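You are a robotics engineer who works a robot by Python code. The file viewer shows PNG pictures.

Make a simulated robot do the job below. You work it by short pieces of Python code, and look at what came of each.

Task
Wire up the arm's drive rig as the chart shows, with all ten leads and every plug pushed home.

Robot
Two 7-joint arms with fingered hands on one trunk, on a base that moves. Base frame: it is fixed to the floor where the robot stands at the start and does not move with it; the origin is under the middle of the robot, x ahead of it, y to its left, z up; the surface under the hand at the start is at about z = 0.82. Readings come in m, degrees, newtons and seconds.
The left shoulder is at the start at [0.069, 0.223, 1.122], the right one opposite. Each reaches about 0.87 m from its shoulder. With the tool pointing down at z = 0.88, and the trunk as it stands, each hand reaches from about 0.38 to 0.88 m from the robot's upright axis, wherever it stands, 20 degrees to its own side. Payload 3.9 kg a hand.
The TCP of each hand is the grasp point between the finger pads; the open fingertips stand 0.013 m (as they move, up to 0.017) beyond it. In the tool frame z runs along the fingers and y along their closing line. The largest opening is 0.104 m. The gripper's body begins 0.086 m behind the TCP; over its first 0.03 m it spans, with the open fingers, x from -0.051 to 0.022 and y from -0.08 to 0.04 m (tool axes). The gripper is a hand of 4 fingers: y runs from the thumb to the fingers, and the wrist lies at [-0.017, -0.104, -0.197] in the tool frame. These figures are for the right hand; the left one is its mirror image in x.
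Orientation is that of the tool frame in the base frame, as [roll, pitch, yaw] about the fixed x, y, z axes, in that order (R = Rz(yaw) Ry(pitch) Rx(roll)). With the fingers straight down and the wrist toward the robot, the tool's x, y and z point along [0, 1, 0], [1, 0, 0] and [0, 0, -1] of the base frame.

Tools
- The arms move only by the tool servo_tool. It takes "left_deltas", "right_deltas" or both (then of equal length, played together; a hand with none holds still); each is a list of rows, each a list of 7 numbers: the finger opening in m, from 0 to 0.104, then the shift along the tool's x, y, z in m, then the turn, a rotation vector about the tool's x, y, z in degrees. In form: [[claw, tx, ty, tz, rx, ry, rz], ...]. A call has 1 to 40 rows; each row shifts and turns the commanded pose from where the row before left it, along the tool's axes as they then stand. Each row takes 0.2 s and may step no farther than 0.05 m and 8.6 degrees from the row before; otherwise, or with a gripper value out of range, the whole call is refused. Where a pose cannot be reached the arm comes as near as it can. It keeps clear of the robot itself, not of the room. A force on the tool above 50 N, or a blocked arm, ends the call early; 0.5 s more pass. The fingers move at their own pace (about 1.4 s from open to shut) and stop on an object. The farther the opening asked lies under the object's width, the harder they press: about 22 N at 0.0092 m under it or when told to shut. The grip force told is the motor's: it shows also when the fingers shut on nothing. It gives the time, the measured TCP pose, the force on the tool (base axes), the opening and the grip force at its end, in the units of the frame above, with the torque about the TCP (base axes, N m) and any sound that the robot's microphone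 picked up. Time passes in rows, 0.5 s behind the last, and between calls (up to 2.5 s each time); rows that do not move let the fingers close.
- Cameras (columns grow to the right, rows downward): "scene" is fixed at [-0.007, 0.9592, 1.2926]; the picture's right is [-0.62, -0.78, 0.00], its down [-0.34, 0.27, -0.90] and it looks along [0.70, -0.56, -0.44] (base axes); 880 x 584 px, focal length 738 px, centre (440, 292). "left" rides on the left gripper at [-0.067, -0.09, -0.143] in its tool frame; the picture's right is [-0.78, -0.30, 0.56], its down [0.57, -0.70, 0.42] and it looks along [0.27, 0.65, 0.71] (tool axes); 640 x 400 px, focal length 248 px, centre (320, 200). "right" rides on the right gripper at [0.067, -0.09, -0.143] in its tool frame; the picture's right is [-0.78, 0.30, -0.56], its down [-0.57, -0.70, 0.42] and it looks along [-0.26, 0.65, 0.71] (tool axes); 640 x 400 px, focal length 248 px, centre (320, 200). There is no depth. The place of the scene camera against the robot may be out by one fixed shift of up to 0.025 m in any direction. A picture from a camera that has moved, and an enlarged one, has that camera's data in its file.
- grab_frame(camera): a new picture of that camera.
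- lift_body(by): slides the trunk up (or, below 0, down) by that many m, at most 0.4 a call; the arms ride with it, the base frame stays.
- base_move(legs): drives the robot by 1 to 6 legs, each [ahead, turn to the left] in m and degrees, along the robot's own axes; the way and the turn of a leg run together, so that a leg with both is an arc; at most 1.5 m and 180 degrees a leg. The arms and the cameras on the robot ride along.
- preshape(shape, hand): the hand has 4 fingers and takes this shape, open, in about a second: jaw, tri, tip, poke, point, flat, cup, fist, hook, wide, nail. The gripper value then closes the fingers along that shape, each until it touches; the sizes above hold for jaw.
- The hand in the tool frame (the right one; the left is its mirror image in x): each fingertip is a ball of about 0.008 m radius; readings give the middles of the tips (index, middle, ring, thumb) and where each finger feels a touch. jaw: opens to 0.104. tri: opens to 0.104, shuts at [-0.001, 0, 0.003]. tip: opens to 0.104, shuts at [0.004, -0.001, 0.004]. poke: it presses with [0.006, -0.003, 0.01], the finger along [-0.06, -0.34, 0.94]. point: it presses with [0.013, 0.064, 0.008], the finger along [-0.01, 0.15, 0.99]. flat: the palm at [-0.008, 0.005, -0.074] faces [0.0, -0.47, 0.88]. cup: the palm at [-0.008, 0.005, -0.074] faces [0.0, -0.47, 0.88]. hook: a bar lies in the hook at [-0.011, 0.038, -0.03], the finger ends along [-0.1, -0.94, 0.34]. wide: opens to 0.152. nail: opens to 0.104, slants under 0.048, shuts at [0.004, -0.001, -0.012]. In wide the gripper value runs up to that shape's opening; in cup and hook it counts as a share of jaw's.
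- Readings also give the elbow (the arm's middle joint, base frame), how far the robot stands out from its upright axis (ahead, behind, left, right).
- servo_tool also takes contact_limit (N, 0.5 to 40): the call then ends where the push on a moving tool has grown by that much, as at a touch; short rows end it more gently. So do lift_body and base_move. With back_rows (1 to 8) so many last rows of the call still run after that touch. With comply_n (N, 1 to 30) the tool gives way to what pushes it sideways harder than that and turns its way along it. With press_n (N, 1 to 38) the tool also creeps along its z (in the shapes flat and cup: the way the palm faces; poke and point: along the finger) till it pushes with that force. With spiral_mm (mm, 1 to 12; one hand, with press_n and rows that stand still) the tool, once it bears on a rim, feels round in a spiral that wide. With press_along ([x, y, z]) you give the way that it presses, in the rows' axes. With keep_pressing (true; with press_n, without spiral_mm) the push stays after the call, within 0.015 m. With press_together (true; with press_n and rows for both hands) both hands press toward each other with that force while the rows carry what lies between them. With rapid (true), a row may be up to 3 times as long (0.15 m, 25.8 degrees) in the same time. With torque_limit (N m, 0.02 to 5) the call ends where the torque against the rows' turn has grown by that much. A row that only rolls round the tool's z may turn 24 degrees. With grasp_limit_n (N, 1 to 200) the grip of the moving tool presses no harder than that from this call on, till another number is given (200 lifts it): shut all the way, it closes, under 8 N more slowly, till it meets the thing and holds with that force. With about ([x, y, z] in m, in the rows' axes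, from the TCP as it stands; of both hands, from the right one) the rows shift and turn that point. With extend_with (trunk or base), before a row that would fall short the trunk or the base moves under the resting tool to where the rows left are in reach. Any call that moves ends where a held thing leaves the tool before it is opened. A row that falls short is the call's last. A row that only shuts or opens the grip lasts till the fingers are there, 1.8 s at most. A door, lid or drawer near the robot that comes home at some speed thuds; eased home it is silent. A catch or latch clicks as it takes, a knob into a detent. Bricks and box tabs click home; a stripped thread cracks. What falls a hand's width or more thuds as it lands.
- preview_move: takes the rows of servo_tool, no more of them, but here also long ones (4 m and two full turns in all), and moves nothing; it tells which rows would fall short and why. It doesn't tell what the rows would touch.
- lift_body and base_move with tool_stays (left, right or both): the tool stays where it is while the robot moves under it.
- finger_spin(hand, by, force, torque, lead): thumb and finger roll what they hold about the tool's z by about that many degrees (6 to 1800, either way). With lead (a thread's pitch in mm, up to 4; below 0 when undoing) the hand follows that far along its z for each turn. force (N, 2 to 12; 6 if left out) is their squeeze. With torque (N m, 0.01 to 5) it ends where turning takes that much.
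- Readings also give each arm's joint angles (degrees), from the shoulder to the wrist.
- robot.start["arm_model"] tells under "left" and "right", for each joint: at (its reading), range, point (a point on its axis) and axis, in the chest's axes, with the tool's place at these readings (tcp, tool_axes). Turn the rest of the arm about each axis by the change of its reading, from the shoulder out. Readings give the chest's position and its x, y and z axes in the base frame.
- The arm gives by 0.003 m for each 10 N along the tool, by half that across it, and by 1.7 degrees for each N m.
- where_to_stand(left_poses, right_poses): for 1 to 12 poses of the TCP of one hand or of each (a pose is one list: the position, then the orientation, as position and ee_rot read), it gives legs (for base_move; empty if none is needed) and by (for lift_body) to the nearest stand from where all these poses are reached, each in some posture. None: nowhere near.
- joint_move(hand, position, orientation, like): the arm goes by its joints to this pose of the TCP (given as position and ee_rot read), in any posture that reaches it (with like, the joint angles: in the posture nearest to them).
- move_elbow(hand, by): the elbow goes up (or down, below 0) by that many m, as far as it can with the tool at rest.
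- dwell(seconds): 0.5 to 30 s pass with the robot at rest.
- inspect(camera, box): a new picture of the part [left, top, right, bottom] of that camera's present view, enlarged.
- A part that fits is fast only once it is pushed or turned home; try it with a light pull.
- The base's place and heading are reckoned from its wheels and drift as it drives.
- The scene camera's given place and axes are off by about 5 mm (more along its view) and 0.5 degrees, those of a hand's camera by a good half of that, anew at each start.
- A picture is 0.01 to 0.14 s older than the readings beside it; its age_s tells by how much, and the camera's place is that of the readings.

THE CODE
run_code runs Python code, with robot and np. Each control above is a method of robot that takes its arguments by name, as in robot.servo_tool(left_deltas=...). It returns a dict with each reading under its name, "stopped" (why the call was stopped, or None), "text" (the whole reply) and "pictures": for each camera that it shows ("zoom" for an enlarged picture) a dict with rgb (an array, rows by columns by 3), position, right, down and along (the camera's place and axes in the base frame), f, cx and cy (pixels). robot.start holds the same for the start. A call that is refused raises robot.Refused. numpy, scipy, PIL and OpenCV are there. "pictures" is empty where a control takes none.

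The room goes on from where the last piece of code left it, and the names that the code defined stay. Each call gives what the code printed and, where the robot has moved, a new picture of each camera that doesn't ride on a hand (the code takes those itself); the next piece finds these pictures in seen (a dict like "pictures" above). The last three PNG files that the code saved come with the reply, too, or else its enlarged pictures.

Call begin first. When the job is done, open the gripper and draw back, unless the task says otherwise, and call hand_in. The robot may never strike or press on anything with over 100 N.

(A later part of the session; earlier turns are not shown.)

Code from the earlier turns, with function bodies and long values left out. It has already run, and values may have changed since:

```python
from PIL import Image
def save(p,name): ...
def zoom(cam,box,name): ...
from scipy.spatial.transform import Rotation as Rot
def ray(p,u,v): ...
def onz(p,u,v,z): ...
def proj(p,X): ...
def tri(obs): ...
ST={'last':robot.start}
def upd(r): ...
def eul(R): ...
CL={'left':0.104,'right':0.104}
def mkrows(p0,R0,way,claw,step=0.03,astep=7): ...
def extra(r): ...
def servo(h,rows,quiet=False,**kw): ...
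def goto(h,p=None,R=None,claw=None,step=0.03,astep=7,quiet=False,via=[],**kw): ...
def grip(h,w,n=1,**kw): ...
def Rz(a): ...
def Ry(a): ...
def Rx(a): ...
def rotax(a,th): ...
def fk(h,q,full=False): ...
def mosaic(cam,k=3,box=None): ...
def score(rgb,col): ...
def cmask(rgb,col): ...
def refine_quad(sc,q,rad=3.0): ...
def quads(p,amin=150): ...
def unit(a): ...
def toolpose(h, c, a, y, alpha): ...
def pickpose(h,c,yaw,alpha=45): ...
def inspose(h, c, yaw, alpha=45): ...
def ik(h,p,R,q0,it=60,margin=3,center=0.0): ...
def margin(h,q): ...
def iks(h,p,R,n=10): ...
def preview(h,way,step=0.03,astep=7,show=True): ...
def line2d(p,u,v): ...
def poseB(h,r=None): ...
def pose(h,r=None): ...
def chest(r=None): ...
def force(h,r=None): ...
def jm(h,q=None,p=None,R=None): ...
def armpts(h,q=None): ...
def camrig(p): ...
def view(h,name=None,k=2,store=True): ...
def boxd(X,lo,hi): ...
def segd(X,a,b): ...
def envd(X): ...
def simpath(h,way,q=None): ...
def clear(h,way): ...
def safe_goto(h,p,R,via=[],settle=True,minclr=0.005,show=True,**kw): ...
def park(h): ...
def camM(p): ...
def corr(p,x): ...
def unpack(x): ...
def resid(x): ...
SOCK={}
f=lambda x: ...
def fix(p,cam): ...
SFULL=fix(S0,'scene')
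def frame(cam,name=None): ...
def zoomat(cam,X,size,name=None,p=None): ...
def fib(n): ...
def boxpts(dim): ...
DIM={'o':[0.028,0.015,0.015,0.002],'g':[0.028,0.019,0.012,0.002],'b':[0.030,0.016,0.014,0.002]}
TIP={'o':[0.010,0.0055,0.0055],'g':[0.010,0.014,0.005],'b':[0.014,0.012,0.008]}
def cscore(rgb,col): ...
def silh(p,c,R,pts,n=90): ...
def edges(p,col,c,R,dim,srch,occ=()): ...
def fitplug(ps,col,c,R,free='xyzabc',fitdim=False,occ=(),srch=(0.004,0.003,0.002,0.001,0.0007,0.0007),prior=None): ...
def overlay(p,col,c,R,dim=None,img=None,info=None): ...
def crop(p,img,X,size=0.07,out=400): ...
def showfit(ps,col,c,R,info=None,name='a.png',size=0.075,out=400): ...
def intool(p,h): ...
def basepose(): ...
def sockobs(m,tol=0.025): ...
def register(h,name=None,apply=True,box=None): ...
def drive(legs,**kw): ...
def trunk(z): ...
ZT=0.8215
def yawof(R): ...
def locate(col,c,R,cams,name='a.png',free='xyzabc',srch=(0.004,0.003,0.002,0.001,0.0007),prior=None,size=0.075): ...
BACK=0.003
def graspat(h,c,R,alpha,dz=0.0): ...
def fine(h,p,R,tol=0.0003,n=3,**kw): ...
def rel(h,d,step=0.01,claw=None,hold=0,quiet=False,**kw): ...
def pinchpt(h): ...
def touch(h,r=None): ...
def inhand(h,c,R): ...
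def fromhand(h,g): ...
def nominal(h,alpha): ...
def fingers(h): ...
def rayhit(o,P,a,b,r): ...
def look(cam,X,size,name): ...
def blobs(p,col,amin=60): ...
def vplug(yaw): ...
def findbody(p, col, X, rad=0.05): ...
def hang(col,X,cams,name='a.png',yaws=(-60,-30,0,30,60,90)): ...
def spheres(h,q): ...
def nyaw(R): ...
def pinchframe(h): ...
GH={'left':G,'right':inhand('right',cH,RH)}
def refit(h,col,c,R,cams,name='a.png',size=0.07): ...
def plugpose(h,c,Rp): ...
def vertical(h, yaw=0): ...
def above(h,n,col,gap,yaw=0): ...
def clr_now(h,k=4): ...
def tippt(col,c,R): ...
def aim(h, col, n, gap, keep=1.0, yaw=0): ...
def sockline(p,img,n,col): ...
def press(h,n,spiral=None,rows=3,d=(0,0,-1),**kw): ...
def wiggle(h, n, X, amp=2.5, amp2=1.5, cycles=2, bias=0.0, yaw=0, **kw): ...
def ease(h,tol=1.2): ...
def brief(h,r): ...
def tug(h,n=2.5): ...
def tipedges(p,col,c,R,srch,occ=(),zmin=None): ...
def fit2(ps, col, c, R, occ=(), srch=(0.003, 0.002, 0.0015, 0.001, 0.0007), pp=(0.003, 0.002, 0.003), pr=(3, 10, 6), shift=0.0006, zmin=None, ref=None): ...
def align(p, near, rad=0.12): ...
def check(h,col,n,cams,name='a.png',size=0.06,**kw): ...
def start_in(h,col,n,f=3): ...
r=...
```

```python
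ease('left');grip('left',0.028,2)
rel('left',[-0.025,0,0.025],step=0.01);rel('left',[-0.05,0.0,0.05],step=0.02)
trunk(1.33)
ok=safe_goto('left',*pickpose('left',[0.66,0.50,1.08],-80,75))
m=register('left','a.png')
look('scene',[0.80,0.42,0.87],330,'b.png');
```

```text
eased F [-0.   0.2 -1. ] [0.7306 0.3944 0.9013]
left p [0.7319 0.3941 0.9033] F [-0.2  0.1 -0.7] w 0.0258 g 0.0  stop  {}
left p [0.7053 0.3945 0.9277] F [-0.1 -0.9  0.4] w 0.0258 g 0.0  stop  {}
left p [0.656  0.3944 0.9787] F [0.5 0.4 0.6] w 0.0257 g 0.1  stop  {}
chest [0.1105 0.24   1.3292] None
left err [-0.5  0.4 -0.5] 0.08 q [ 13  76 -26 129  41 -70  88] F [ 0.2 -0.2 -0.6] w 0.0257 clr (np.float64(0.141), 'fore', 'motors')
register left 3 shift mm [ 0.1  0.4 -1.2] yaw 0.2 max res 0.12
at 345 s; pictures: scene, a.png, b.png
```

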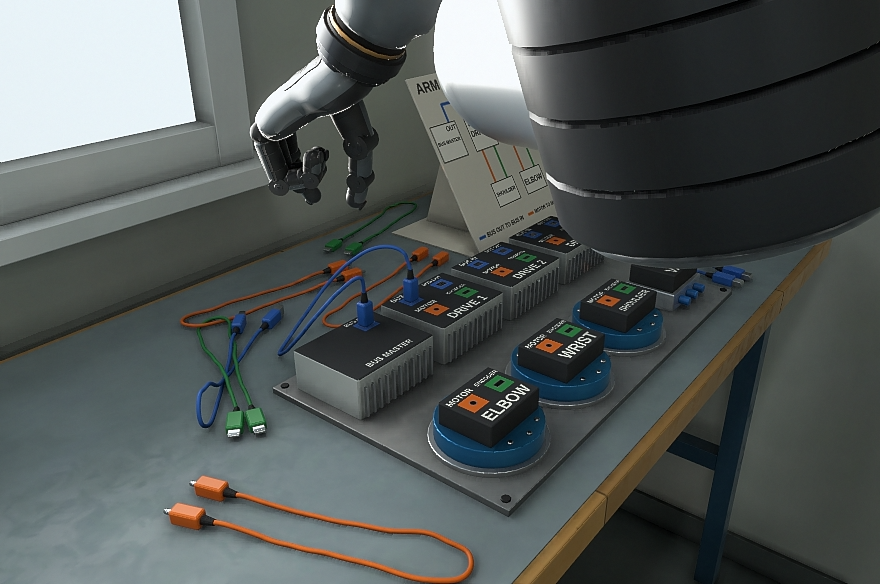

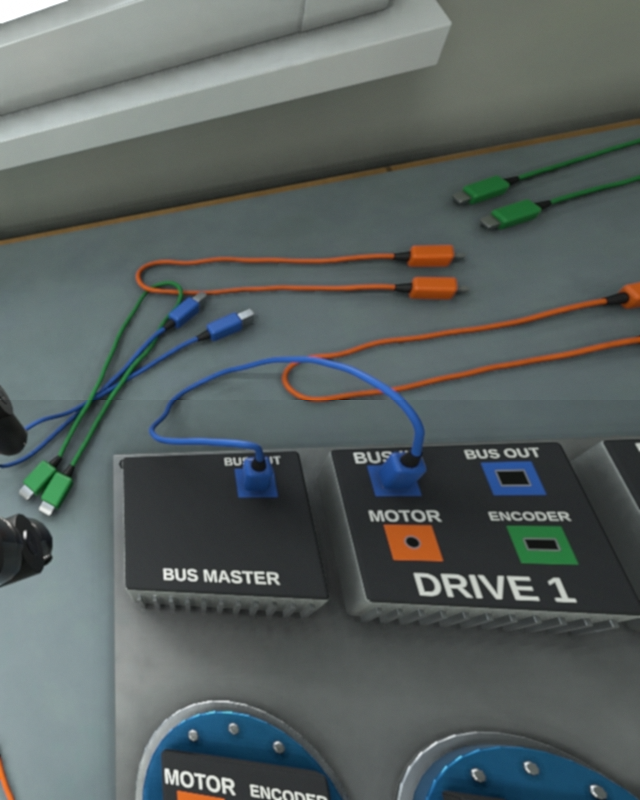

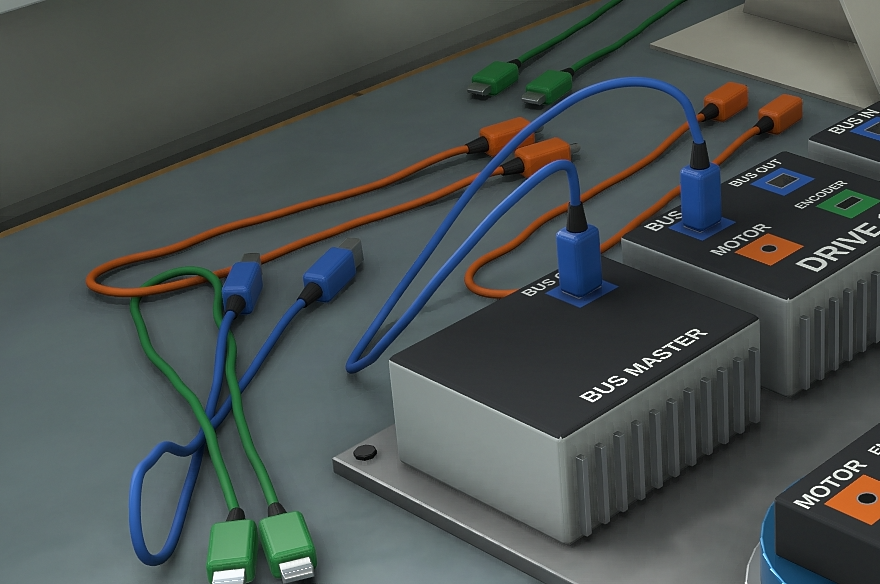

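```python
DONE=['M_out','D1_in']
_envd=envd
def envd(X):
    e=_envd(X)
    if DONE: e['plugs']=min(segd(X,SOCK[n],SOCK[n]+[0,0,0.036]) for n in DONE)-0.011
    return e
def locate(col,c,R,cams,name='a.png',size=0.075,pp=(0.005,0.005,0.001),pr=(4,4,15),srch=(0.004,0.003,0.002,0.001,0.0007),zmin=0):
    if np.isscalar(R): R=Rz(R)
    c=np.array(c,float);ps=[zoomat(k,c,147 if k=='scene' else 120) for k in cams]
    c,R,info=fit2(ps,col,c,R,fingers('left')+fingers('right'),srch,pp,pr,zmin=zmin)
    print('plug',c,'yaw',round(yawof(R),1),'pitch/roll',np.degrees([np.arcsin(R[2,0]),np.arcsin(R[2,1])]).round(1),info['n'],'/',info['of'],'sd',info['sd'])
    info['img']=np.hstack([crop(p,overlay(p,col,c,R,info=info),c,size,300) for p in info['ps']])
    if name: Image.fromarray(info['img']).save(name)
    return c,R,info
ims=[];PL={}
for nm,col,a,b in [('o3a','o',(421,254),-83),('o3b','o',(440,258),-83),('g2a','g',(333,245),105),('g2b','g',(353,248),105)]:
    c=onz(SFULL,*a,0.8285);c,R,info=locate(col,c,b,['scene','left'],None);PL[nm]=(c,R);ims.append(info['img'])
Image.fromarray(np.vstack([np.hstack(ims[:2]),np.hstack(ims[2:])])).save('a.png')
def reach(h,pR,u0,v0,hd,z,q0=(40,45,-30,80,50,-60,40)):
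    C=Rz(hd);c=np.array([u0,v0,z]);q,e=ik(h,C.T@(pR[0]-c),C.T@pR[1],q0,80,center=0.1)
    return (np.round(q).astype(int).tolist(),round(e*1000))
for hd in (-15,-30):
  for z in (1.12,1.22):
    print(hd,z,'o3',reach('left',graspat('left',*PL['o3a'],56),0.15,0.24,hd,z),'g2',reach('left',pickpose('left',PL['g2b'][0],yawof(PL['g2b'][1])-180,90),0.15,0.24,hd,z))
```

```text
plug [0.9025 0.1005 0.8283] yaw -82.4 pitch/roll [ 0.6 -0.2] 102 / 106 sd [0.7 0.8 0.5 0.6 1.5 0.6]
plug [0.8647 0.0958 0.8286] yaw -82.6 pitch/roll [0.4 0.2] 78 / 78 sd [1.3 1.6 0.9 0.6 1.5 0.7]
plug [1.0417 0.1564 0.8268] yaw 106.0 pitch/roll [0.5 3. ] 150 / 193 sd [0.8 0.7 0.5 0.6 0.8 0.5]
plug [1.0051 0.1463 0.8267] yaw 105.7 pitch/roll [0.8 1.9] 170 / 193 sd [0.8 0.8 0.5 0.7 0.8 0.5]
-15 1.12 o3 ([47, 20, -37, 70, 19, -64, 93], 0) g2 ([82, 1, -115, 5, 91, -60, 81], 53)
-15 1.22 o3 ([44, 14, -39, 56, 14, -50, 94], 0) g2 ([73, -1, -121, 5, 92, -53, 88], 79)
-30 1.12 o3 ([30, 35, -24, 88, 19, -69, 95], 0) g2 ([75, 23, -78, 19, 54, -68, 84], 0)
-30 1.22 o3 ([26, 27, -24, 76, 11, -56, 95], 0) g2 ([71, 15, -119, 9, 93, -54, 88], 27)
at 345 s; pictures: a.png
```

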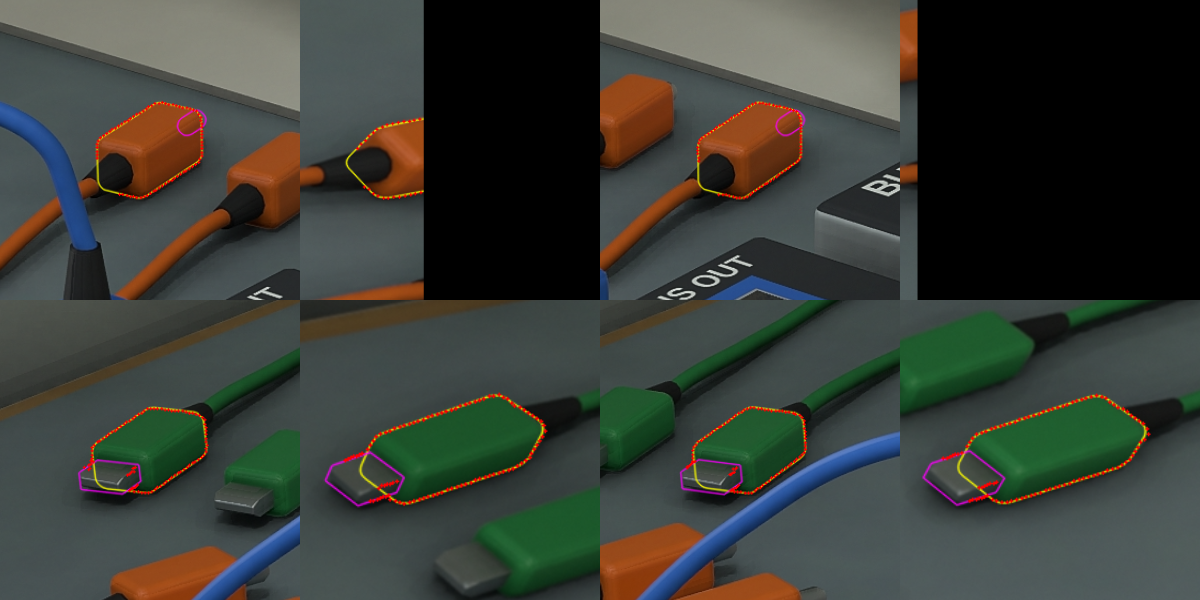

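```python
def park(h,dz=-0.05,fw=0.50,side=0.22):
    c,C=chest();s=1 if h=='left' else -1;hd=np.degrees(np.arctan2(C[1,0],C[0,0]))
    p,R=inspose(h,c+C@np.array([fw,s*side,dz]),hd-s*55,10)
    p0,R0=pose(h);via=[(np.r_[p0[:2],max(p0[2],min(1.02,p0[2]+0.1))],R0)]
    return safe_goto(h,p,R,via=via)
park('right',-0.02);park('left',-0.02)
print(armpts('right')[3],armpts('left')[3])
drive([[0,-32],[0.06,0]])
trunk(1.12);clr_now('right');clr_now('left')
upd(robot.dwell(seconds=0.5));register('left','a.png');register('right',apply=False);
```

```text
right err [1.3 0.6 0.3] 0.21 q [ 83  77 -68  79 -39 101  77] F [0.3 0.4 0.1] w 0.0295 clr (np.float64(0.131), 'elbow', 'wallR')
left err [ 0.2 -0.8  2.1] 0.11 q [  62   66  -21   94  131 -111  -72] F [-0.1  0.  -0.2] w 0.0257 clr (np.float64(0.235), 'thumb', 'drives')
[ 0.3541 -0.2152  1.4086] [0.4066 0.67   1.3374]
base [  0.16     0.2076 -34.6594] None {'stops so far': 1} [0.637, 0.243, 0.517, 0.514]
chest [0.1597 0.208  1.1207] None
[(np.float64(0.013), 'fore', 'wallR'), (np.float64(0.033), 'fore', 'wallR'), (np.float64(0.052), 'wrist', 'wallR'), (np.float64(0.053), 'fore', 'wallR')]
[(np.float64(0.141), 'elbow', 'plugs'), (np.float64(0.173), 'upper', 'motors'), (np.float64(0.222), 'fore', 'plugs'), (np.float64(0.233), 'wrist', 'chart')]
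register left 14 shift mm [-1.2 -3.8 -0. ] yaw -0.57 max res 0.39
too few []
at 361 s; pictures: scene, a.png
```

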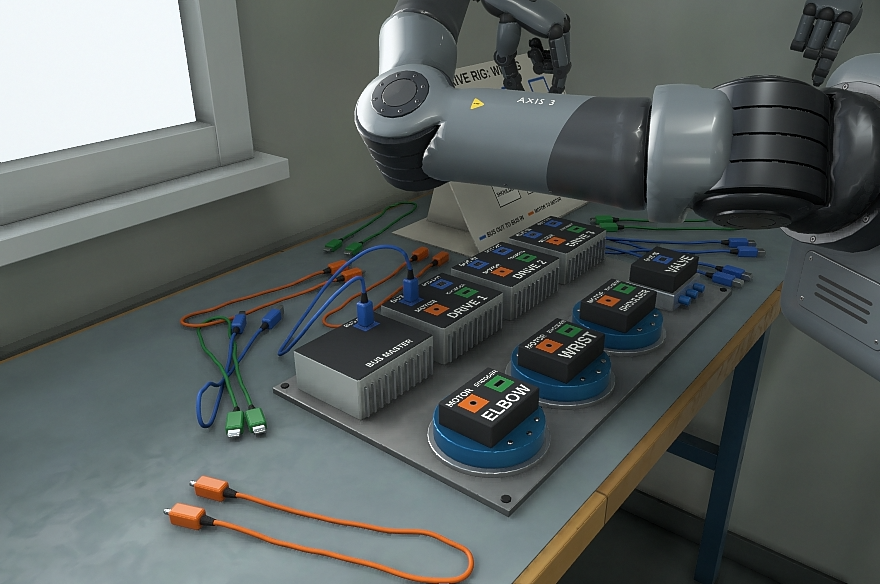

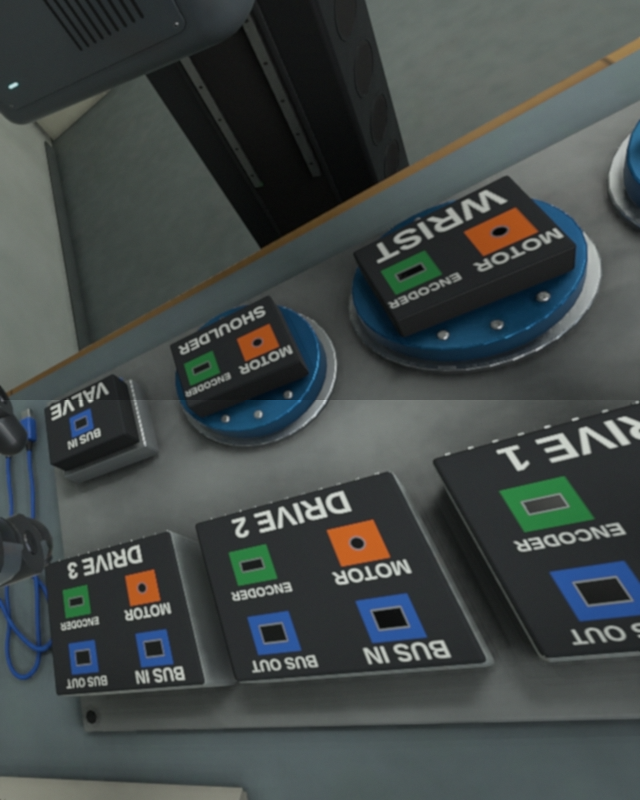

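```python
def park(h,dz=-0.05,fw=0.50,side=0.2,**kw):
    c,C=chest();s=1 if h=='left' else -1;hd=np.degrees(np.arctan2(C[1,0],C[0,0]))
    p,R=pickpose(h,c+C@np.array([fw,s*side,dz]),hd-s*100,75)
    p0,R0=pose(h);via=[(np.r_[p0[:2],max(p0[2],min(1.02,p0[2]+0.1))],R0)]
    return safe_goto(h,p,R,via=via,**kw)
def drivecheck(legs,dz=0):
    b=basepose();sp=[(h+' '+n,Rz(-b[2])@(X-np.r_[b[:2],0]),r) for h in ('left','right') for n,X,r in spheres(h,ST['last'][h+'_joint angles'])]
    x=b.copy();best=(9,)
    for a,t in legs:
        for i in range(12):
            x[2]+=t/24;x[:2]+=a/12*np.array([np.cos(np.radians(x[2])),np.sin(np.radians(x[2]))]);x[2]+=t/24
            for n,X,r in sp:
                e=envd(Rz(x[2])@X+[x[0],x[1],dz]);k=min(e,key=e.get)
                if e[k]-r<best[0]: best=(round(e[k]-r,3),n,k)
    return best,x
def drive(legs,minclr=0.04,**kw):
    b,x=drivecheck(legs)
    if b[0]<minclr: print('DRIVE TOO CLOSE',b);return None
    r=upd(robot.base_move(legs=[[float(a),float(t)] for a,t in legs],**kw));print('base',basepose(),r['stopped'],'clr',b,[k for k in extra(r) if 'leant' in k or 'bump' in k]);return r
p0,R0=pose('right');print(p0,armpts('right')[3:])
ok=safe_goto('right',p0+[0.02,0.10,0],R0,minclr=-0.005)
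if ok: park('right',0.0,0.48,0.1)
clr_now('right');print(armpts('right')[3:])
```

```text
[ 0.4568 -0.2554  1.1035] [[ 0.124  -0.3084  1.1971]
 [ 0.2208 -0.3626  1.2185]
 [ 0.4484 -0.3715  1.2938]
 [ 0.4528 -0.3356  1.2523]]
right err [-1.2 -0.5 -0.5] 0.1 q [ 84  74 -66  92 -38  90  89] F [0.2 0.  0.2] w 0.0295 clr (np.float64(0.033), 'fore', 'wallR')
NOT REACHED: right hand would fall short: row 16, 17, 18, 19, 20, 21 (row 16: joint 3, 7 at its end (1 is at the shoulder); short by 0.001 m and 7.0 degrees; another posture of the arm reaches the last pose; with extend_with the robot looks for a place from which the rows are in reach)
[(np.float64(0.093), 'elbow', 'wallR'), (np.float64(0.104), 'fore', 'wallR'), (np.float64(0.107), 'fore', 'wallR'), (np.float64(0.11), 'fore', 'wallR')]
[[ 0.1396 -0.3074  1.1978]
 [ 0.2479 -0.3309  1.2197]
 [ 0.4686 -0.2722  1.2931]
 [ 0.473  -0.2363  1.2516]]
at 363 s; pictures: scene
```

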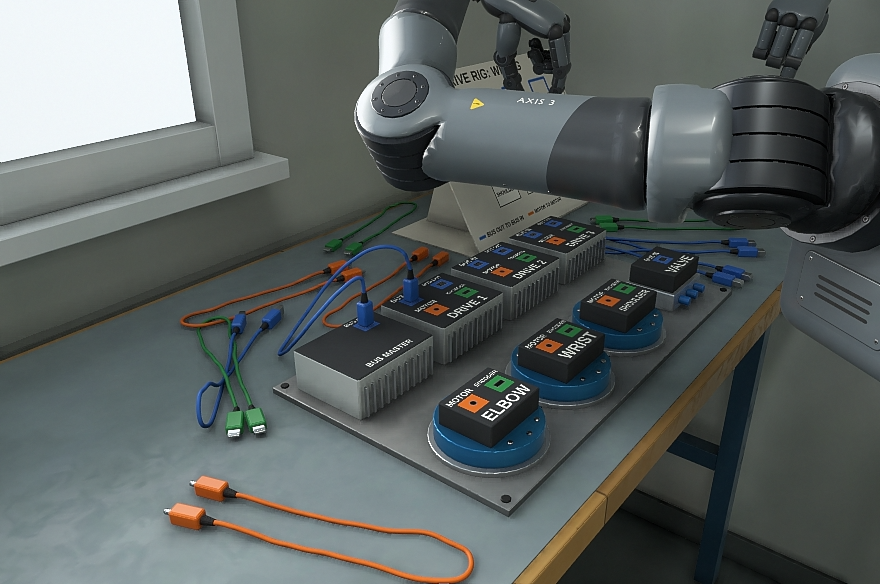

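```python
def gpose(h,c,R,alpha,dz=0.0,back=None):
    # alpha above 90 means the plug points to the ring-finger side
    g=c-unit(R[:,0]*[1,1,0])*(BACK if back is None else back);g[2]=ZT+0.010+dz
    return pickpose(h,g,yawof(R),alpha) if alpha>0 else pickpose(h,g,yawof(R)+180,-alpha)
def prepick(h,col,c,R,alpha,cams=None,via=[],opening=None,name='a.png',**kw):
    p,Rt=gpose(h,c,R,alpha,0.0);pv=p+[0,0,0.05]-Rz(yawof(R)+(0 if alpha>0 else 180))@[0.03,0,0]
    if not safe_goto(h,pv,Rt,via=via,claw=opening or DIM[col][1]+0.008,**kw): return None
    return locate(col,c,R,cams or [h],name,pp=(0.005,0.005,0.0004),pr=(2,2,15))[:2]
def pick(h,col,c,R,alpha,f=12,lift=0.03,name='b.png',back=None,cams=None):
    p,Rt=gpose(h,c,R,alpha,0.014,back)
    goto(h,p+[0,0,0.01],Rt,quiet=True,step=0.01);print(fine(h,p,Rt,tol=0.0006,n=2))
    r=rel(h,[0,0,-0.019],step=0.002,contact_limit=3,quiet=True)
    i,t=pinchpt(h);e=(i+t)/2-(c-R[:,0]*(BACK if back is None else back));print('down',bool(r['stopped']),'tips z',round(i[2]-ZT,4),round(t[2]-ZT,4),'off',(R.T@e*1000).round(1),r.get(h+'_touch'))
    a=[float(x) for x in pose(h)[1].T@[0,0,-1.]]
    servo(h,[[CL[h],0,0,0,0,0,0]]*3+[[0,0,0,0,0,0,0]]*2,press_n=3,press_along=a,grasp_limit_n=f)
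    GH[h]=inhand(h,c,R);z0=pose(h)[0][2]
    r=rel(h,[0,0,lift],step=0.006,hold=1);print(r[h+'_fingertips'][0],r[h+'_fingertips'][3])
    return check(h,col,None,cams or [h],name,zmin=0)
c,R=PL['o3b']
p,Rt=gpose('left',c,R,56,0.13)
res=prepick('left','o',c,R,56,via=[(p+[-0.05,0.05,0.08],Rt)]);clr_now('left')
```

```text
NOT REACHED: left hand would fall short: row 16, 17, 18, 19, 20, 21, 22, 23, 24, 25 (row 16: joint 6, 7 at its end (1 is at the shoulder); short by 0.007 m and 7.0 degrees; another posture of the arm reaches the last pose; with extend_with the robot looks for a place from which the rows are in reach)
[(np.float64(0.142), 'elbow', 'plugs'), (np.float64(0.172), 'upper', 'motors'), (np.float64(0.222), 'fore', 'plugs'), (np.float64(0.234), 'wrist', 'chart')]
at 363 s; pictures: scene
```

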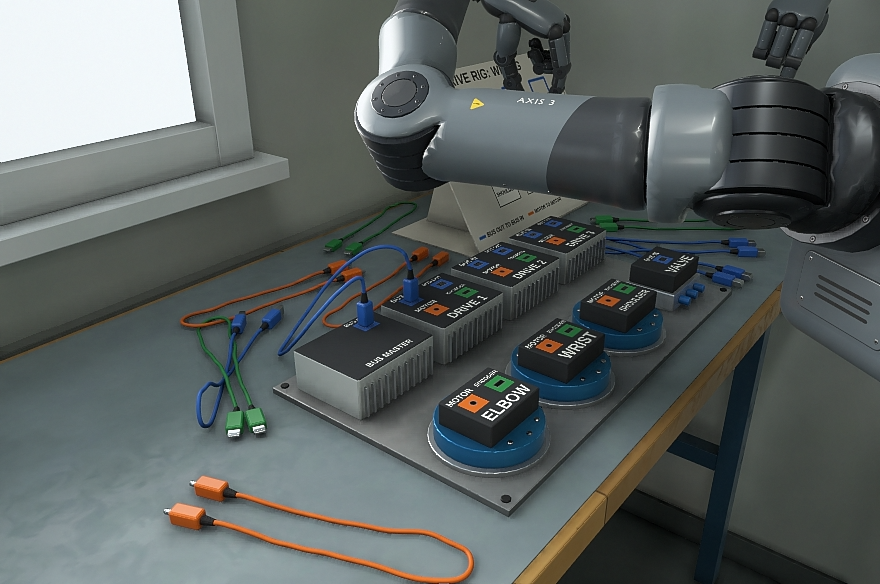

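```python
def expand(h,way):
    p0,R0=pose(h);out=[];hd=basepose()[2];mid=hd+(-75 if h=='left' else 75)
    def dec(R):
        y=R@pinchframe(h)[1][:,1];ps=np.degrees(np.arctan2(y[1],y[0]));ps=(ps-mid+180)%360-180+mid;return ps,Rz(-ps)@R
    for p1,R1 in way:
        p1=np.array(p1,float)
        a0,Q0=dec(R0);a1,Q1=dec(R1);rv=Rot.from_matrix(Q0.T@Q1).as_rotvec()
        n=int(max(1,np.ceil(abs(a1-a0)/35),np.ceil(np.degrees(np.linalg.norm(rv))/35)))
        for t in np.arange(1,n+1)/n: out.append((p0+(p1-p0)*t,Rz(a0+(a1-a0)*t)@Q0@Rot.from_rotvec(rv*t).as_matrix()))
        p0,R0=p1,R1
    return out
def preview(h,way,show=True):
    p0,R0=pose(h)
    for k in (1,1.5,2,3,5):
        rows=mkrows(p0,R0,way,CL[h],0.03*k,7*k)
        if len(rows)<=40: break
    r=robot.preview_move(**{h+'_deltas':rows[:40]})
    if show: print(len(rows),r['text'])
    return r
def safe_goto(h,p,R,via=[],settle=True,minclr=0.005,show=True,**kw):
    p=np.array(p,float);way=expand(h,list(via)+[(p,R)])
    r=preview(h,way,show=False)
    if not r['text'].startswith('every row is in reach'):
        print('NOT REACHED:',r['text'].split('\n')[0][:330]);return None
    b,(q,e)=clear(h,way)
    if b[0]<minclr: print('TOO CLOSE',b);return None
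    r=goto(h,p,R,via=way[:-1],quiet=True,**kw);st=r['stopped']
    if st or any('leant' in k for k in r) or 'heard' in r: print('!!!',st,{k:v for k,v in extra(r).items() if 'touch' not in k})
    if settle and not st: r=upd(robot.dwell(seconds=0.5))
    pp,RR=pose(h);now=min((min(envd(X).values())-rr,n) for n,X,rr in spheres(h,r[h+'_joint angles']))
    if show: print(h,'err',round(np.linalg.norm(pp-p)*1000,1),round(np.degrees(Rot.from_matrix(RR@R.T).magnitude()),1),'q',np.round(r[h+'_joint angles']).astype(int),'F',force(h).round(1),'w',r[h+'_grip_width'],'clr',float(b[0]),b[1],b[2],'now',round(now[0],3),now[1])
    return None if st else r
res=prepick('left','o',c,R,56,via=[(p+[-0.05,0.05,0.08],Rt)]);clr_now('left')
```

```text
left err 1.1 0.1 q [ 34  86 -50 118  40 -56 128] F [ 0.1  0.2 -0.1] w 0.0207 clr 0.059 thumb drives now 0.059 thumb
plug [0.8635 0.0936 0.8287] yaw -82.4 pitch/roll [-0.1 -2.7] 89 / 95 sd [0.2 0.1 0.4 1.6 1.3 0.6]
[(np.float64(0.059), 'thumb', 'drives'), (np.float64(0.067), 'palm', 'drives'), (np.float64(0.075), 'flange', 'drives'), (np.float64(0.081), 'fore', 'drives')]
at 371 s; pictures: scene, a.png
```

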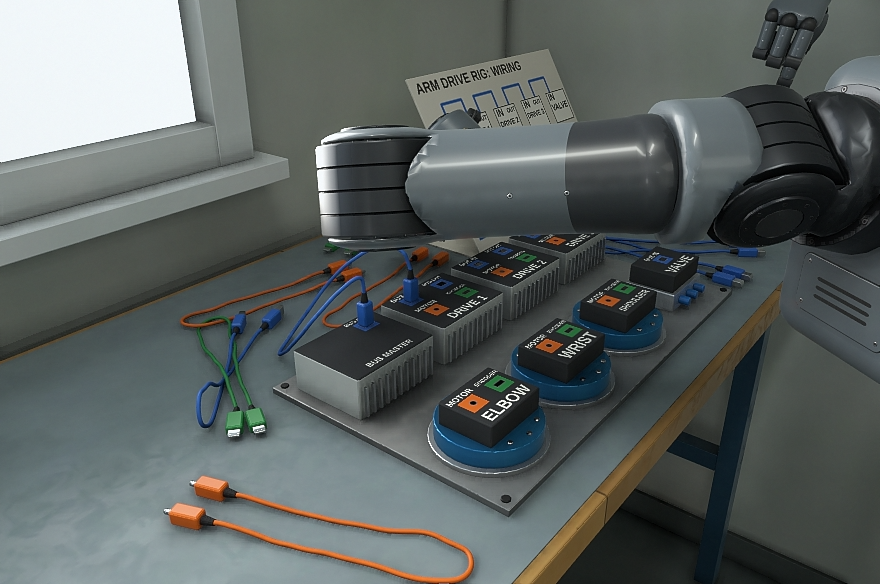

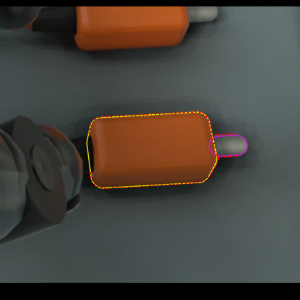

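```python
def elbow(h,by):
    r=upd(robot.move_elbow(hand=h,by=float(by)));print('elbow',armpts(h)[3],np.round(r[h+'_joint angles']).astype(int),r['stopped']);return r
elbow('left',0.05)
c,R=res
c,R,ps=pick('left','o',c,R,56);clr_now('left')
```

```text
elbow [0.5883 0.5158 1.158 ] [ 56  91 -76 118  40 -49 136] None
(array([ 1.6, -1.4,  1.3]), 0.11)
down True tips z 0.0112 0.014 off [2.1 0.7 5.4] [[-0.0073, 0.0328, -0.0021], None, None, None]
left p [0.8645 0.0988 0.8309] F [0.4 0.  2.2] w 0.0099 g 11.5 i--t stop  {}
left p [0.8637 0.1007 0.8605] F [-0.4  0.4 -0.3] w 0.01 g 5.5 i--t stop  {}
[-0.008, 0.0133, 0.0044] [-0.0002, -0.0129, 0.0028]
tip [0.8643 0.0957 0.8582] axis [ 0.097 -0.995  0.01 ] nyaw 15.7 46 / 59 sd [0.7 0.2 1.5 2.3 2.6 1.2] shift [] align []
[(np.float64(0.054), 'thumb', 'drives'), (np.float64(0.057), 'flange', 'drives'), (np.float64(0.06), 'fore', 'drives'), (np.float64(0.06), 'palm', 'drives')]
at 381 s; pictures: scene, b.png
```

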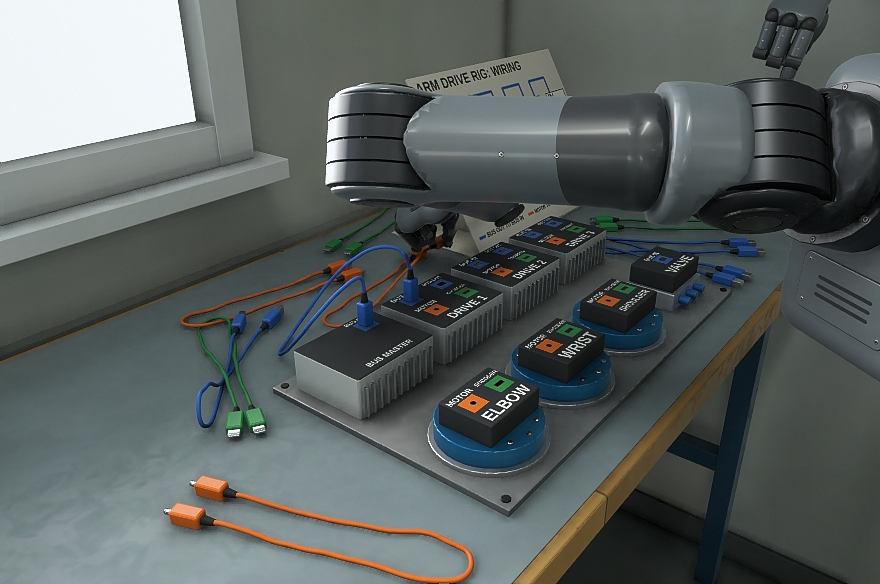

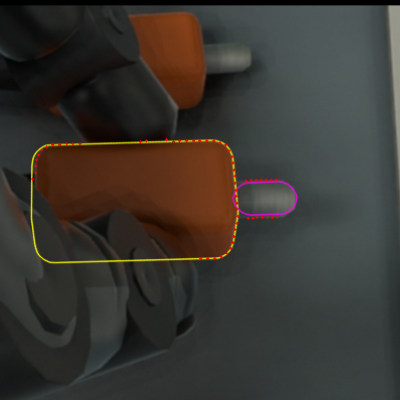

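```python
TIP['o']=[0.0095,0.0055,0.0055]
grip('left',0,1,grasp_limit_n=16)
p0,R0=pose('left')
safe_goto('left',[0.87,0.15,1.12],R0,via=[(p0+[0,0.02,0.1],R0)],step=0.02)
trunk(1.38)
look('scene',[0.87,0.2,0.95],330,'a.png');print(pose('left')[0])
```

```text
left p [0.8637 0.1006 0.8603] F [-0.   0.1 -0.5] w 0.0084 g 7.7 i--t stop  {}
left err 1.6 0.0 q [ 75  99 -60 116  77 -70 110] F [-0.5  0.  -0.3] w 0.0093 clr 0.069 thumb drives now 0.187 thumb
chest [0.1624 0.2066 1.3777] None
[0.871  0.1508 1.3759]
at 390 s; pictures: scene, a.png
```

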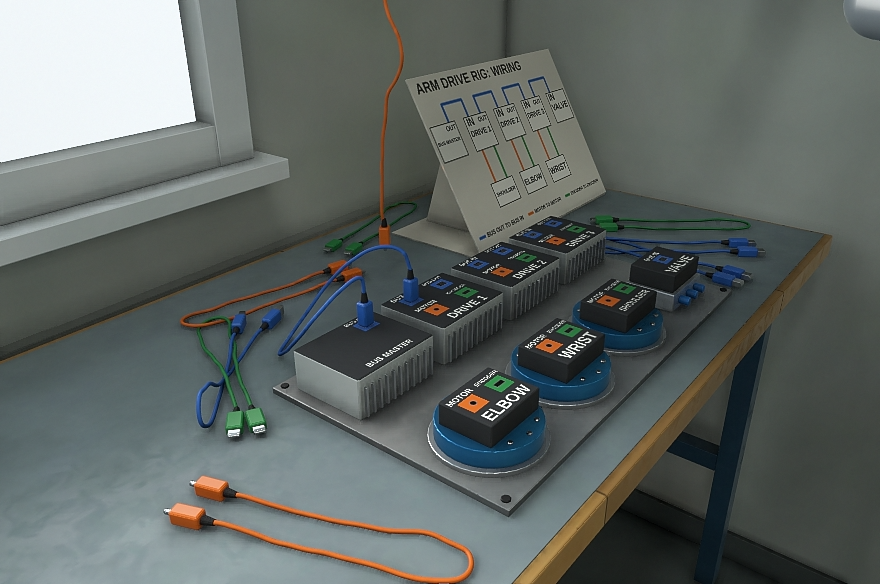

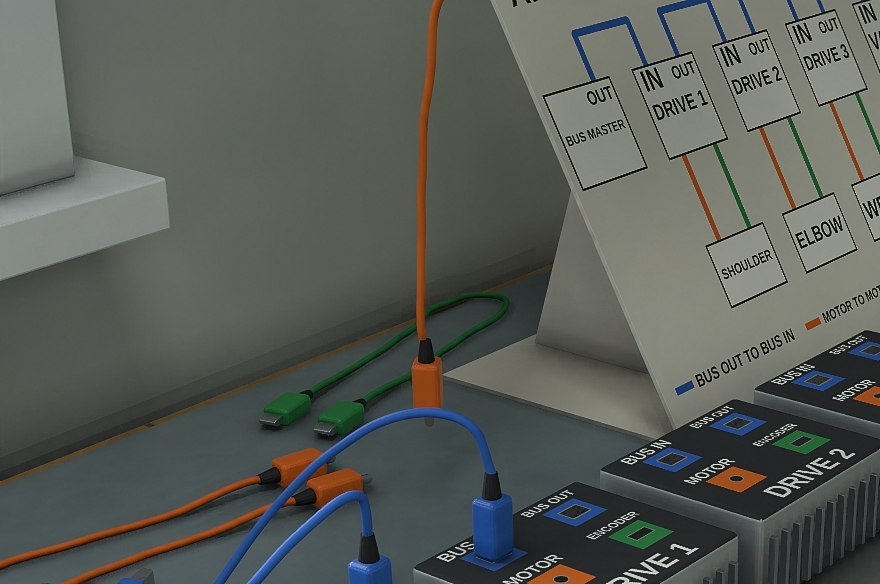

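```python
p0,R0=pose('left')
ok=safe_goto('left',[0.63,0.72,1.38],R0,via=[(np.array([0.90,0.2,1.42]),R0),(np.array([0.90,0.5,1.42]),R0),(np.array([0.76,0.70,1.42]),R0)],step=0.025)
upd(robot.dwell(seconds=2))
if ok:
    trunk(1.27)
    look('scene',[0.63,0.76,0.88],330,'a.png')
print(pose('left')[0])
```

```text
left err 3.2 0.2 q [ -48   52  102   97   92 -107   30] F [-0.2  0.3  0. ] w 0.0081 clr 0.205 mcp wallB now 0.225 rmcp
chest [0.1609 0.2076 1.2711] None
[0.6317 0.7209 1.2685]
at 407 s; pictures: scene, a.png
```

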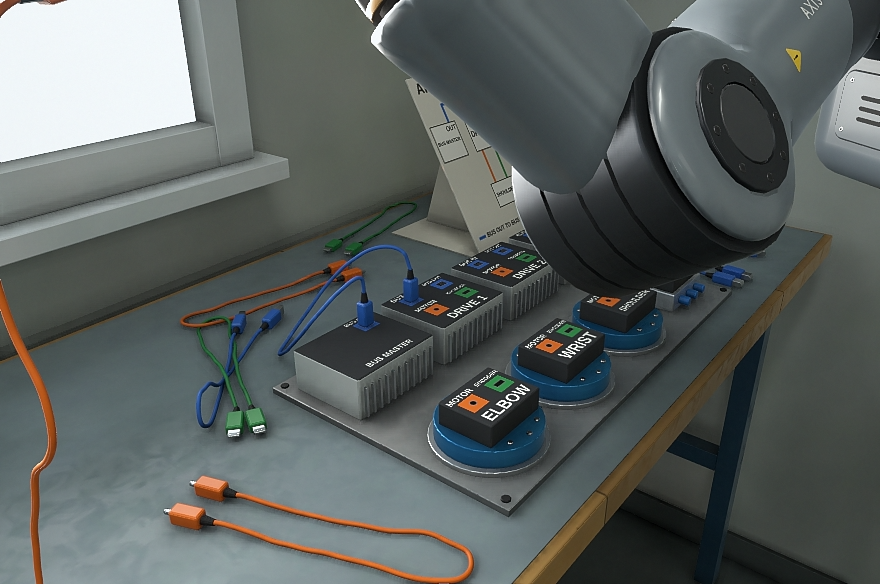

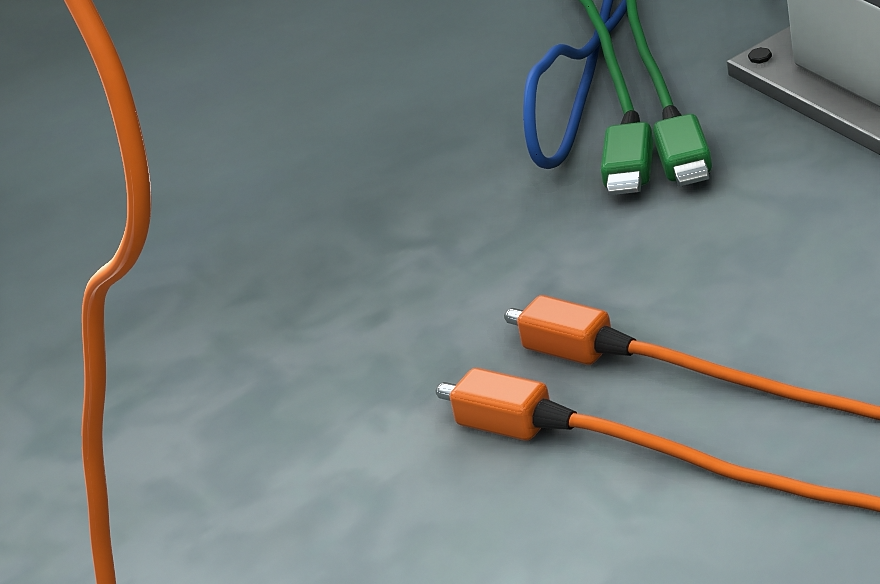

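```python
print(armpts('left')[3:]);clr_now('left')
f=frame('left','a.png');print(proj(f,np.array([[0.63,0.80,0.83],[0.63,0.85,0.82],[0.42,0.85,0.82]])))
elbow('left',0.15)
```

```text
[[0.3177 0.639  1.1982]
 [0.38   0.6927 1.2758]
 [0.514  0.8046 1.44  ]
 [0.5476 0.7926 1.3982]]
[(np.float64(0.164), 'rmcp', 'pole'), (np.float64(0.169), 'palm', 'pole'), (np.float64(0.201), 'mcp', 'pole'), (np.float64(0.207), 'flange', 'pole')]
[[285.4971 317.5811]
 [264.2627 316.4361]
 [241.8791 442.2826]]
elbow [0.2668 0.6423 1.2467] [-65  50 100  97 104 -94  28] None
at 411 s; pictures: scene, a.png
```

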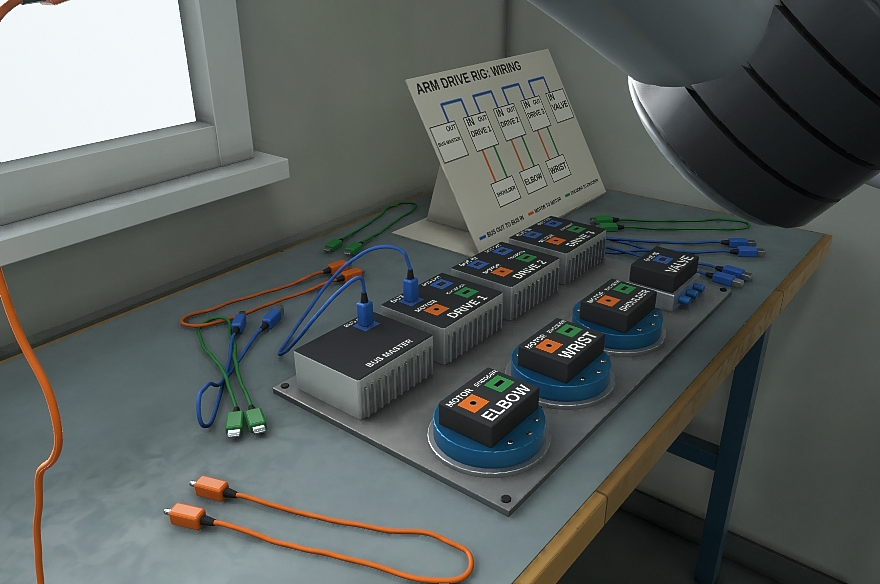

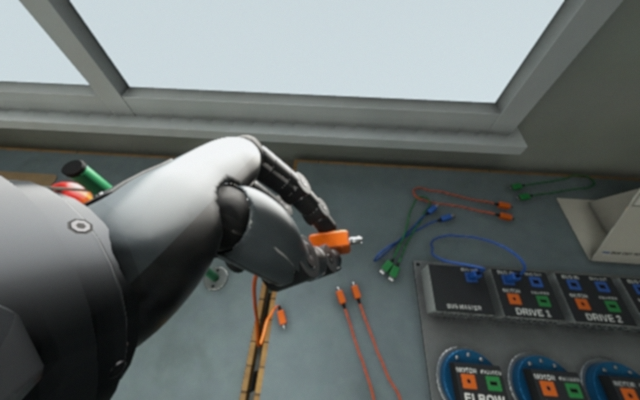

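```python
def place(h,xy,yaw=None,opening=0.03,via=[],up=0.05):
    c,R=fromhand(h,GH[h]);Rp=Rz(yawof(R) if yaw is None else yaw)
    if R[2,2]<0: Rp=Rp@Rx(180)
    p,Rt=plugpose(h,[xy[0],xy[1],ZT+0.007+0.015],Rp)
    if not safe_goto(h,p,Rt,via=via,step=0.02): return None
    rel(h,[0,0,-0.02],step=0.002,contact_limit=2.5)
    grip(h,opening,2);return rel(h,[0,0,up],step=0.015)
p0,R0=pose('left')
ok=safe_goto('left',[0.55,0.68,1.02],R0,via=[(np.array([0.73,0.68,1.16]),R0),(np.array([0.68,0.67,1.09]),R0)],step=0.02)
frame('left','a.png')
if ok: place('left',[0.50,0.70],-80,up=0.12)
frame('left','b.png');
```

```text
left err 3.3 0.2 q [-50  12  81 119  86 -86  12] F [0.3 0.1 0.3] w 0.0076 clr 0.166 palm pole now 0.215 palm
left err 1.2 0.3 q [-42   1  74 101  79 -73 -13] F [-0.5  0.3 -0.2] w 0.0077 clr 0.056 rmcp table now 0.054 rmcp
left p [0.4992 0.7059 0.8336] F [-0.1 -0.5  2.4] w 0.007 g 9.7 i--t stop stopped in row 9 (left hand): the force on the tool changed by as much as was asked; the commanded pose now li {}
left p [0.5    0.7057 0.833 ] F [-0.2 -0.6  0.8] w 0.0315 g 0.1  stop  {}
left p [0.4977 0.7068 0.952 ] F [-0.1  0.2  0.2] w 0.0315 g 0.1  stop  {}
at 425 s; pictures: scene, a.png, b.png
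```

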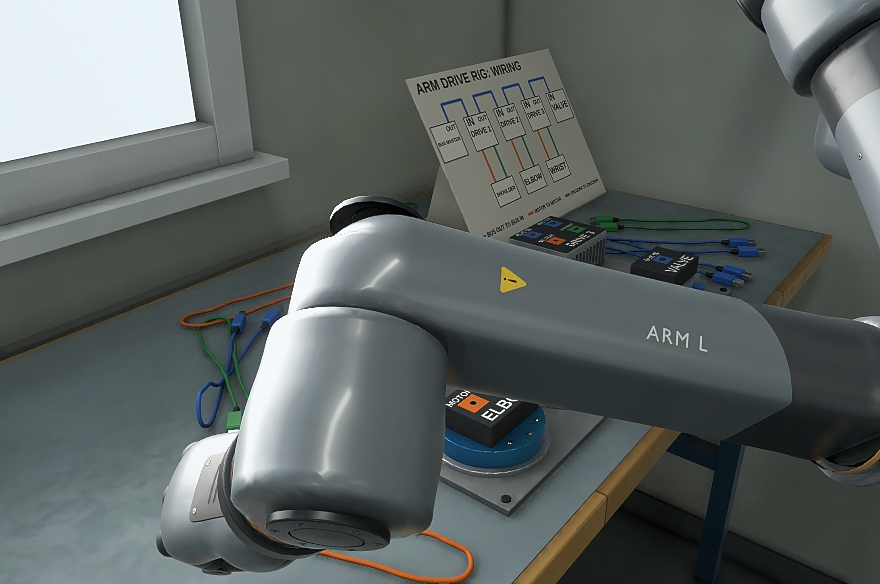

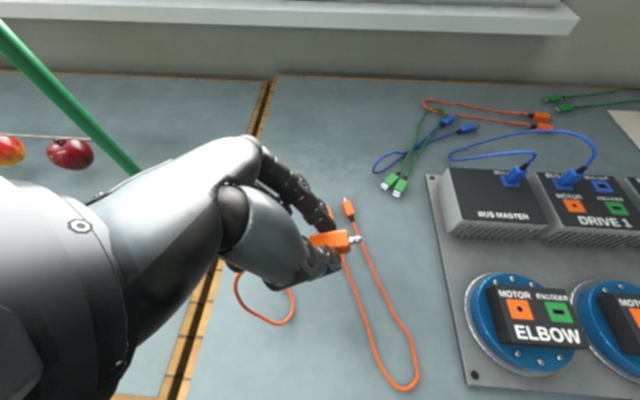

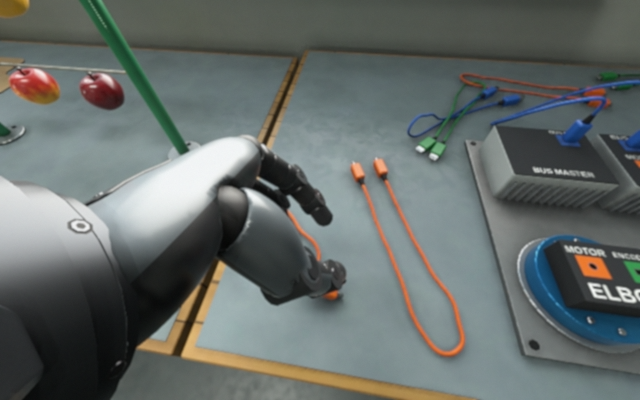

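```python
print(armpts('left')[3:])
safe_goto('left',*pickpose('left',[0.58,0.74,1.10],-140,80),via=[(pose('left')[0]+[0,0,0.1],pose('left')[1])])
frame('left','a.png')
safe_goto('left',*pickpose('left',[0.78,0.30,1.22],-85,85))
print(armpts('left')[3:])
```

```text
[[0.1626 0.4913 1.0794]
 [0.2291 0.5822 1.0902]
 [0.3673 0.7759 1.1191]
 [0.4037 0.7673 1.0788]]
left err 2.3 0.4 q [ -51   43   86   94  100 -105  -43] F [-0.2  0.2 -0.6] w 0.0315 clr 0.137 wrist pole now 0.135 wrist
left err 3.6 0.4 q [-36  98  52 130  73 -94  92] F [-0.  -0.1  0.5] w 0.0315 clr 0.161 wrist pole now 0.32 mcp
[[0.4956 0.5916 1.3329]
 [0.5558 0.4985 1.3555]
 [0.6731 0.2995 1.4193]
 [0.7045 0.3081 1.375 ]]
at 434 s; pictures: scene, a.png
```

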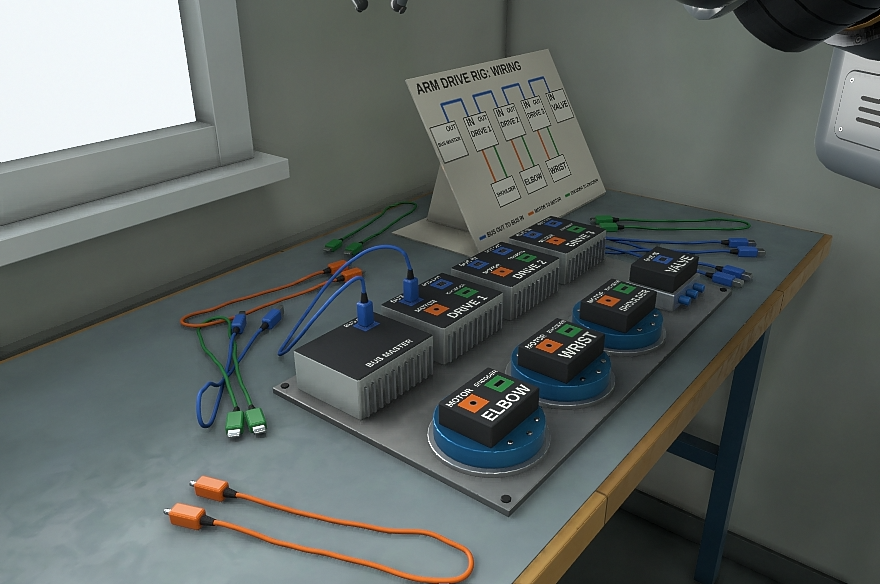

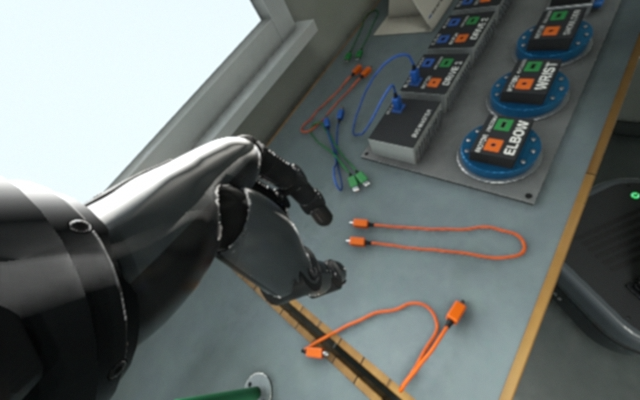

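```python
trunk(1.10)
c,R=PL['g2b']
p,Rt=gpose('left',c,R,-85,0.13)
res=prepick('left','g',c,R,-85,via=[(p+[-0.06,0.03,0.05],Rt)],opening=0.024);clr_now('left')
print(clear('left',[gpose('left',c,R,-85,0.0)]));preview('left',[gpose('left',c,R,-85,-0.003)]);
```

```text
chest [0.1606 0.2076 1.1018] None
left err 2.7 0.4 q [ 54  57 -47  72  40 -86  90] F [ 0.1  0.1 -0.1] w 0.0233 clr 0.056 mcp sill now 0.017 cam
plug [1.0047 0.1433 0.8268] yaw 105.7 pitch/roll [0.6 1.5] 95 / 97 sd [0.1 0.1 0.4 1.6 1.5 0.6]
[(np.float64(0.017), 'cam', 'chart'), (np.float64(0.021), 'mcp', 'sill'), (np.float64(0.03), 'palm', 'sill'), (np.float64(0.041), 'rmcp', 'sill')]
((np.float64(0.009), 'cam', 'chart', 0, 2), (array([ 56.3187,  48.7001, -51.3685,  61.193 ,  36.5324, -80.3519,  91.8769]), np.float64(8.756622272512248e-05)))
3 every row is in reach
left fingertips at the last pose, as now bent (base frame): [[0.962, 0.373, 0.826], [0.93, 0.373, 0.875], [0.914, 0.385, 0.882], [0.929, 0.35, 0.827]]
at 441 s; pictures: scene, a.png
```

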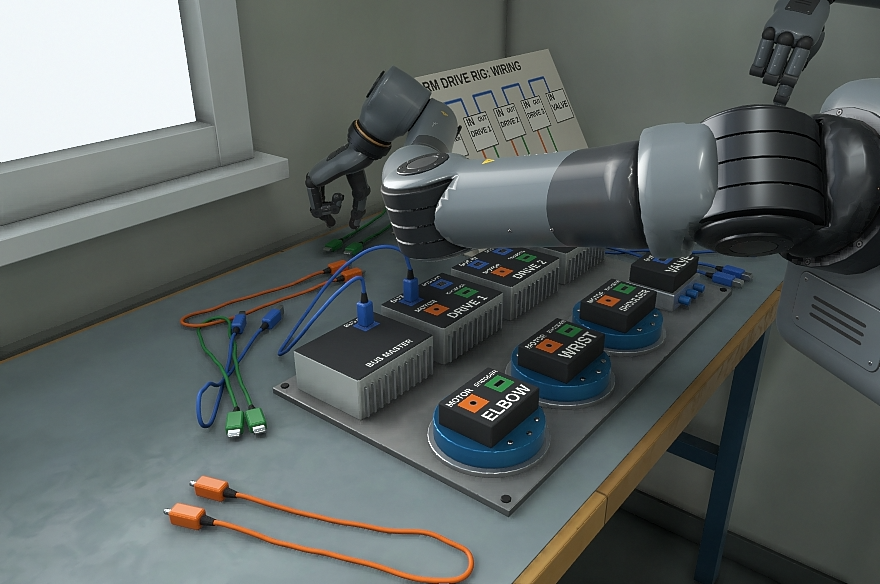

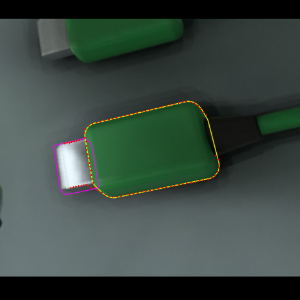

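```python
HANDPTS=[('palm',(-0.012,0.0,-0.10),0.042),('flange',(-0.017,-0.06,-0.14),0.04),('cam',(0.069,-0.096,-0.150),0.014),('cam',(0.073,-0.106,-0.160),0.016),('mcp',(0.012,0.035,-0.09),0.015),('rmcp',(-0.036,0.03,-0.08),0.014),('thumb',(0,-0.035,-0.05),0.014)]
c,R=res
for al in (85,78,72,66):
    for dz in (0,0.03):
        p,Rt=gpose('left',c,R,-al,dz);out=[]
        for n,x,r in HANDPTS:
            e=envd(p+Rt@(np.array(x)*[-1,1,1]));k=min(e,key=e.get);out.append((round(float(e[k]-r),3),n,k))
        print(al,dz,sorted(out)[:3])
```

```text
85 0 [(0.001, 'cam', 'chart'), (0.014, 'cam', 'chart'), (0.041, 'palm', 'sill')]
85 0.03 [(-0.014, 'cam', 'chart'), (-0.001, 'cam', 'chart'), (0.038, 'rmcp', 'sill')]
78 0 [(-0.003, 'cam', 'chart'), (0.011, 'cam', 'chart'), (0.036, 'palm', 'sill')]
78 0.03 [(-0.004, 'cam', 'chart'), (0.003, 'cam', 'chart'), (0.036, 'palm', 'sill')]
72 0 [(0.012, 'cam', 'chart'), (0.022, 'cam', 'chart'), (0.032, 'mcp', 'sill')]
72 0.03 [(0.016, 'cam', 'chart'), (0.02, 'cam', 'chart'), (0.031, 'mcp', 'sill')]
66 0 [(0.027, 'mcp', 'sill'), (0.032, 'cam', 'chart'), (0.032, 'palm', 'sill')]
66 0.03 [(0.025, 'mcp', 'sill'), (0.031, 'palm', 'sill'), (0.036, 'cam', 'chart')]
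at 441 s; pictures: none, as the robot has not moved
```

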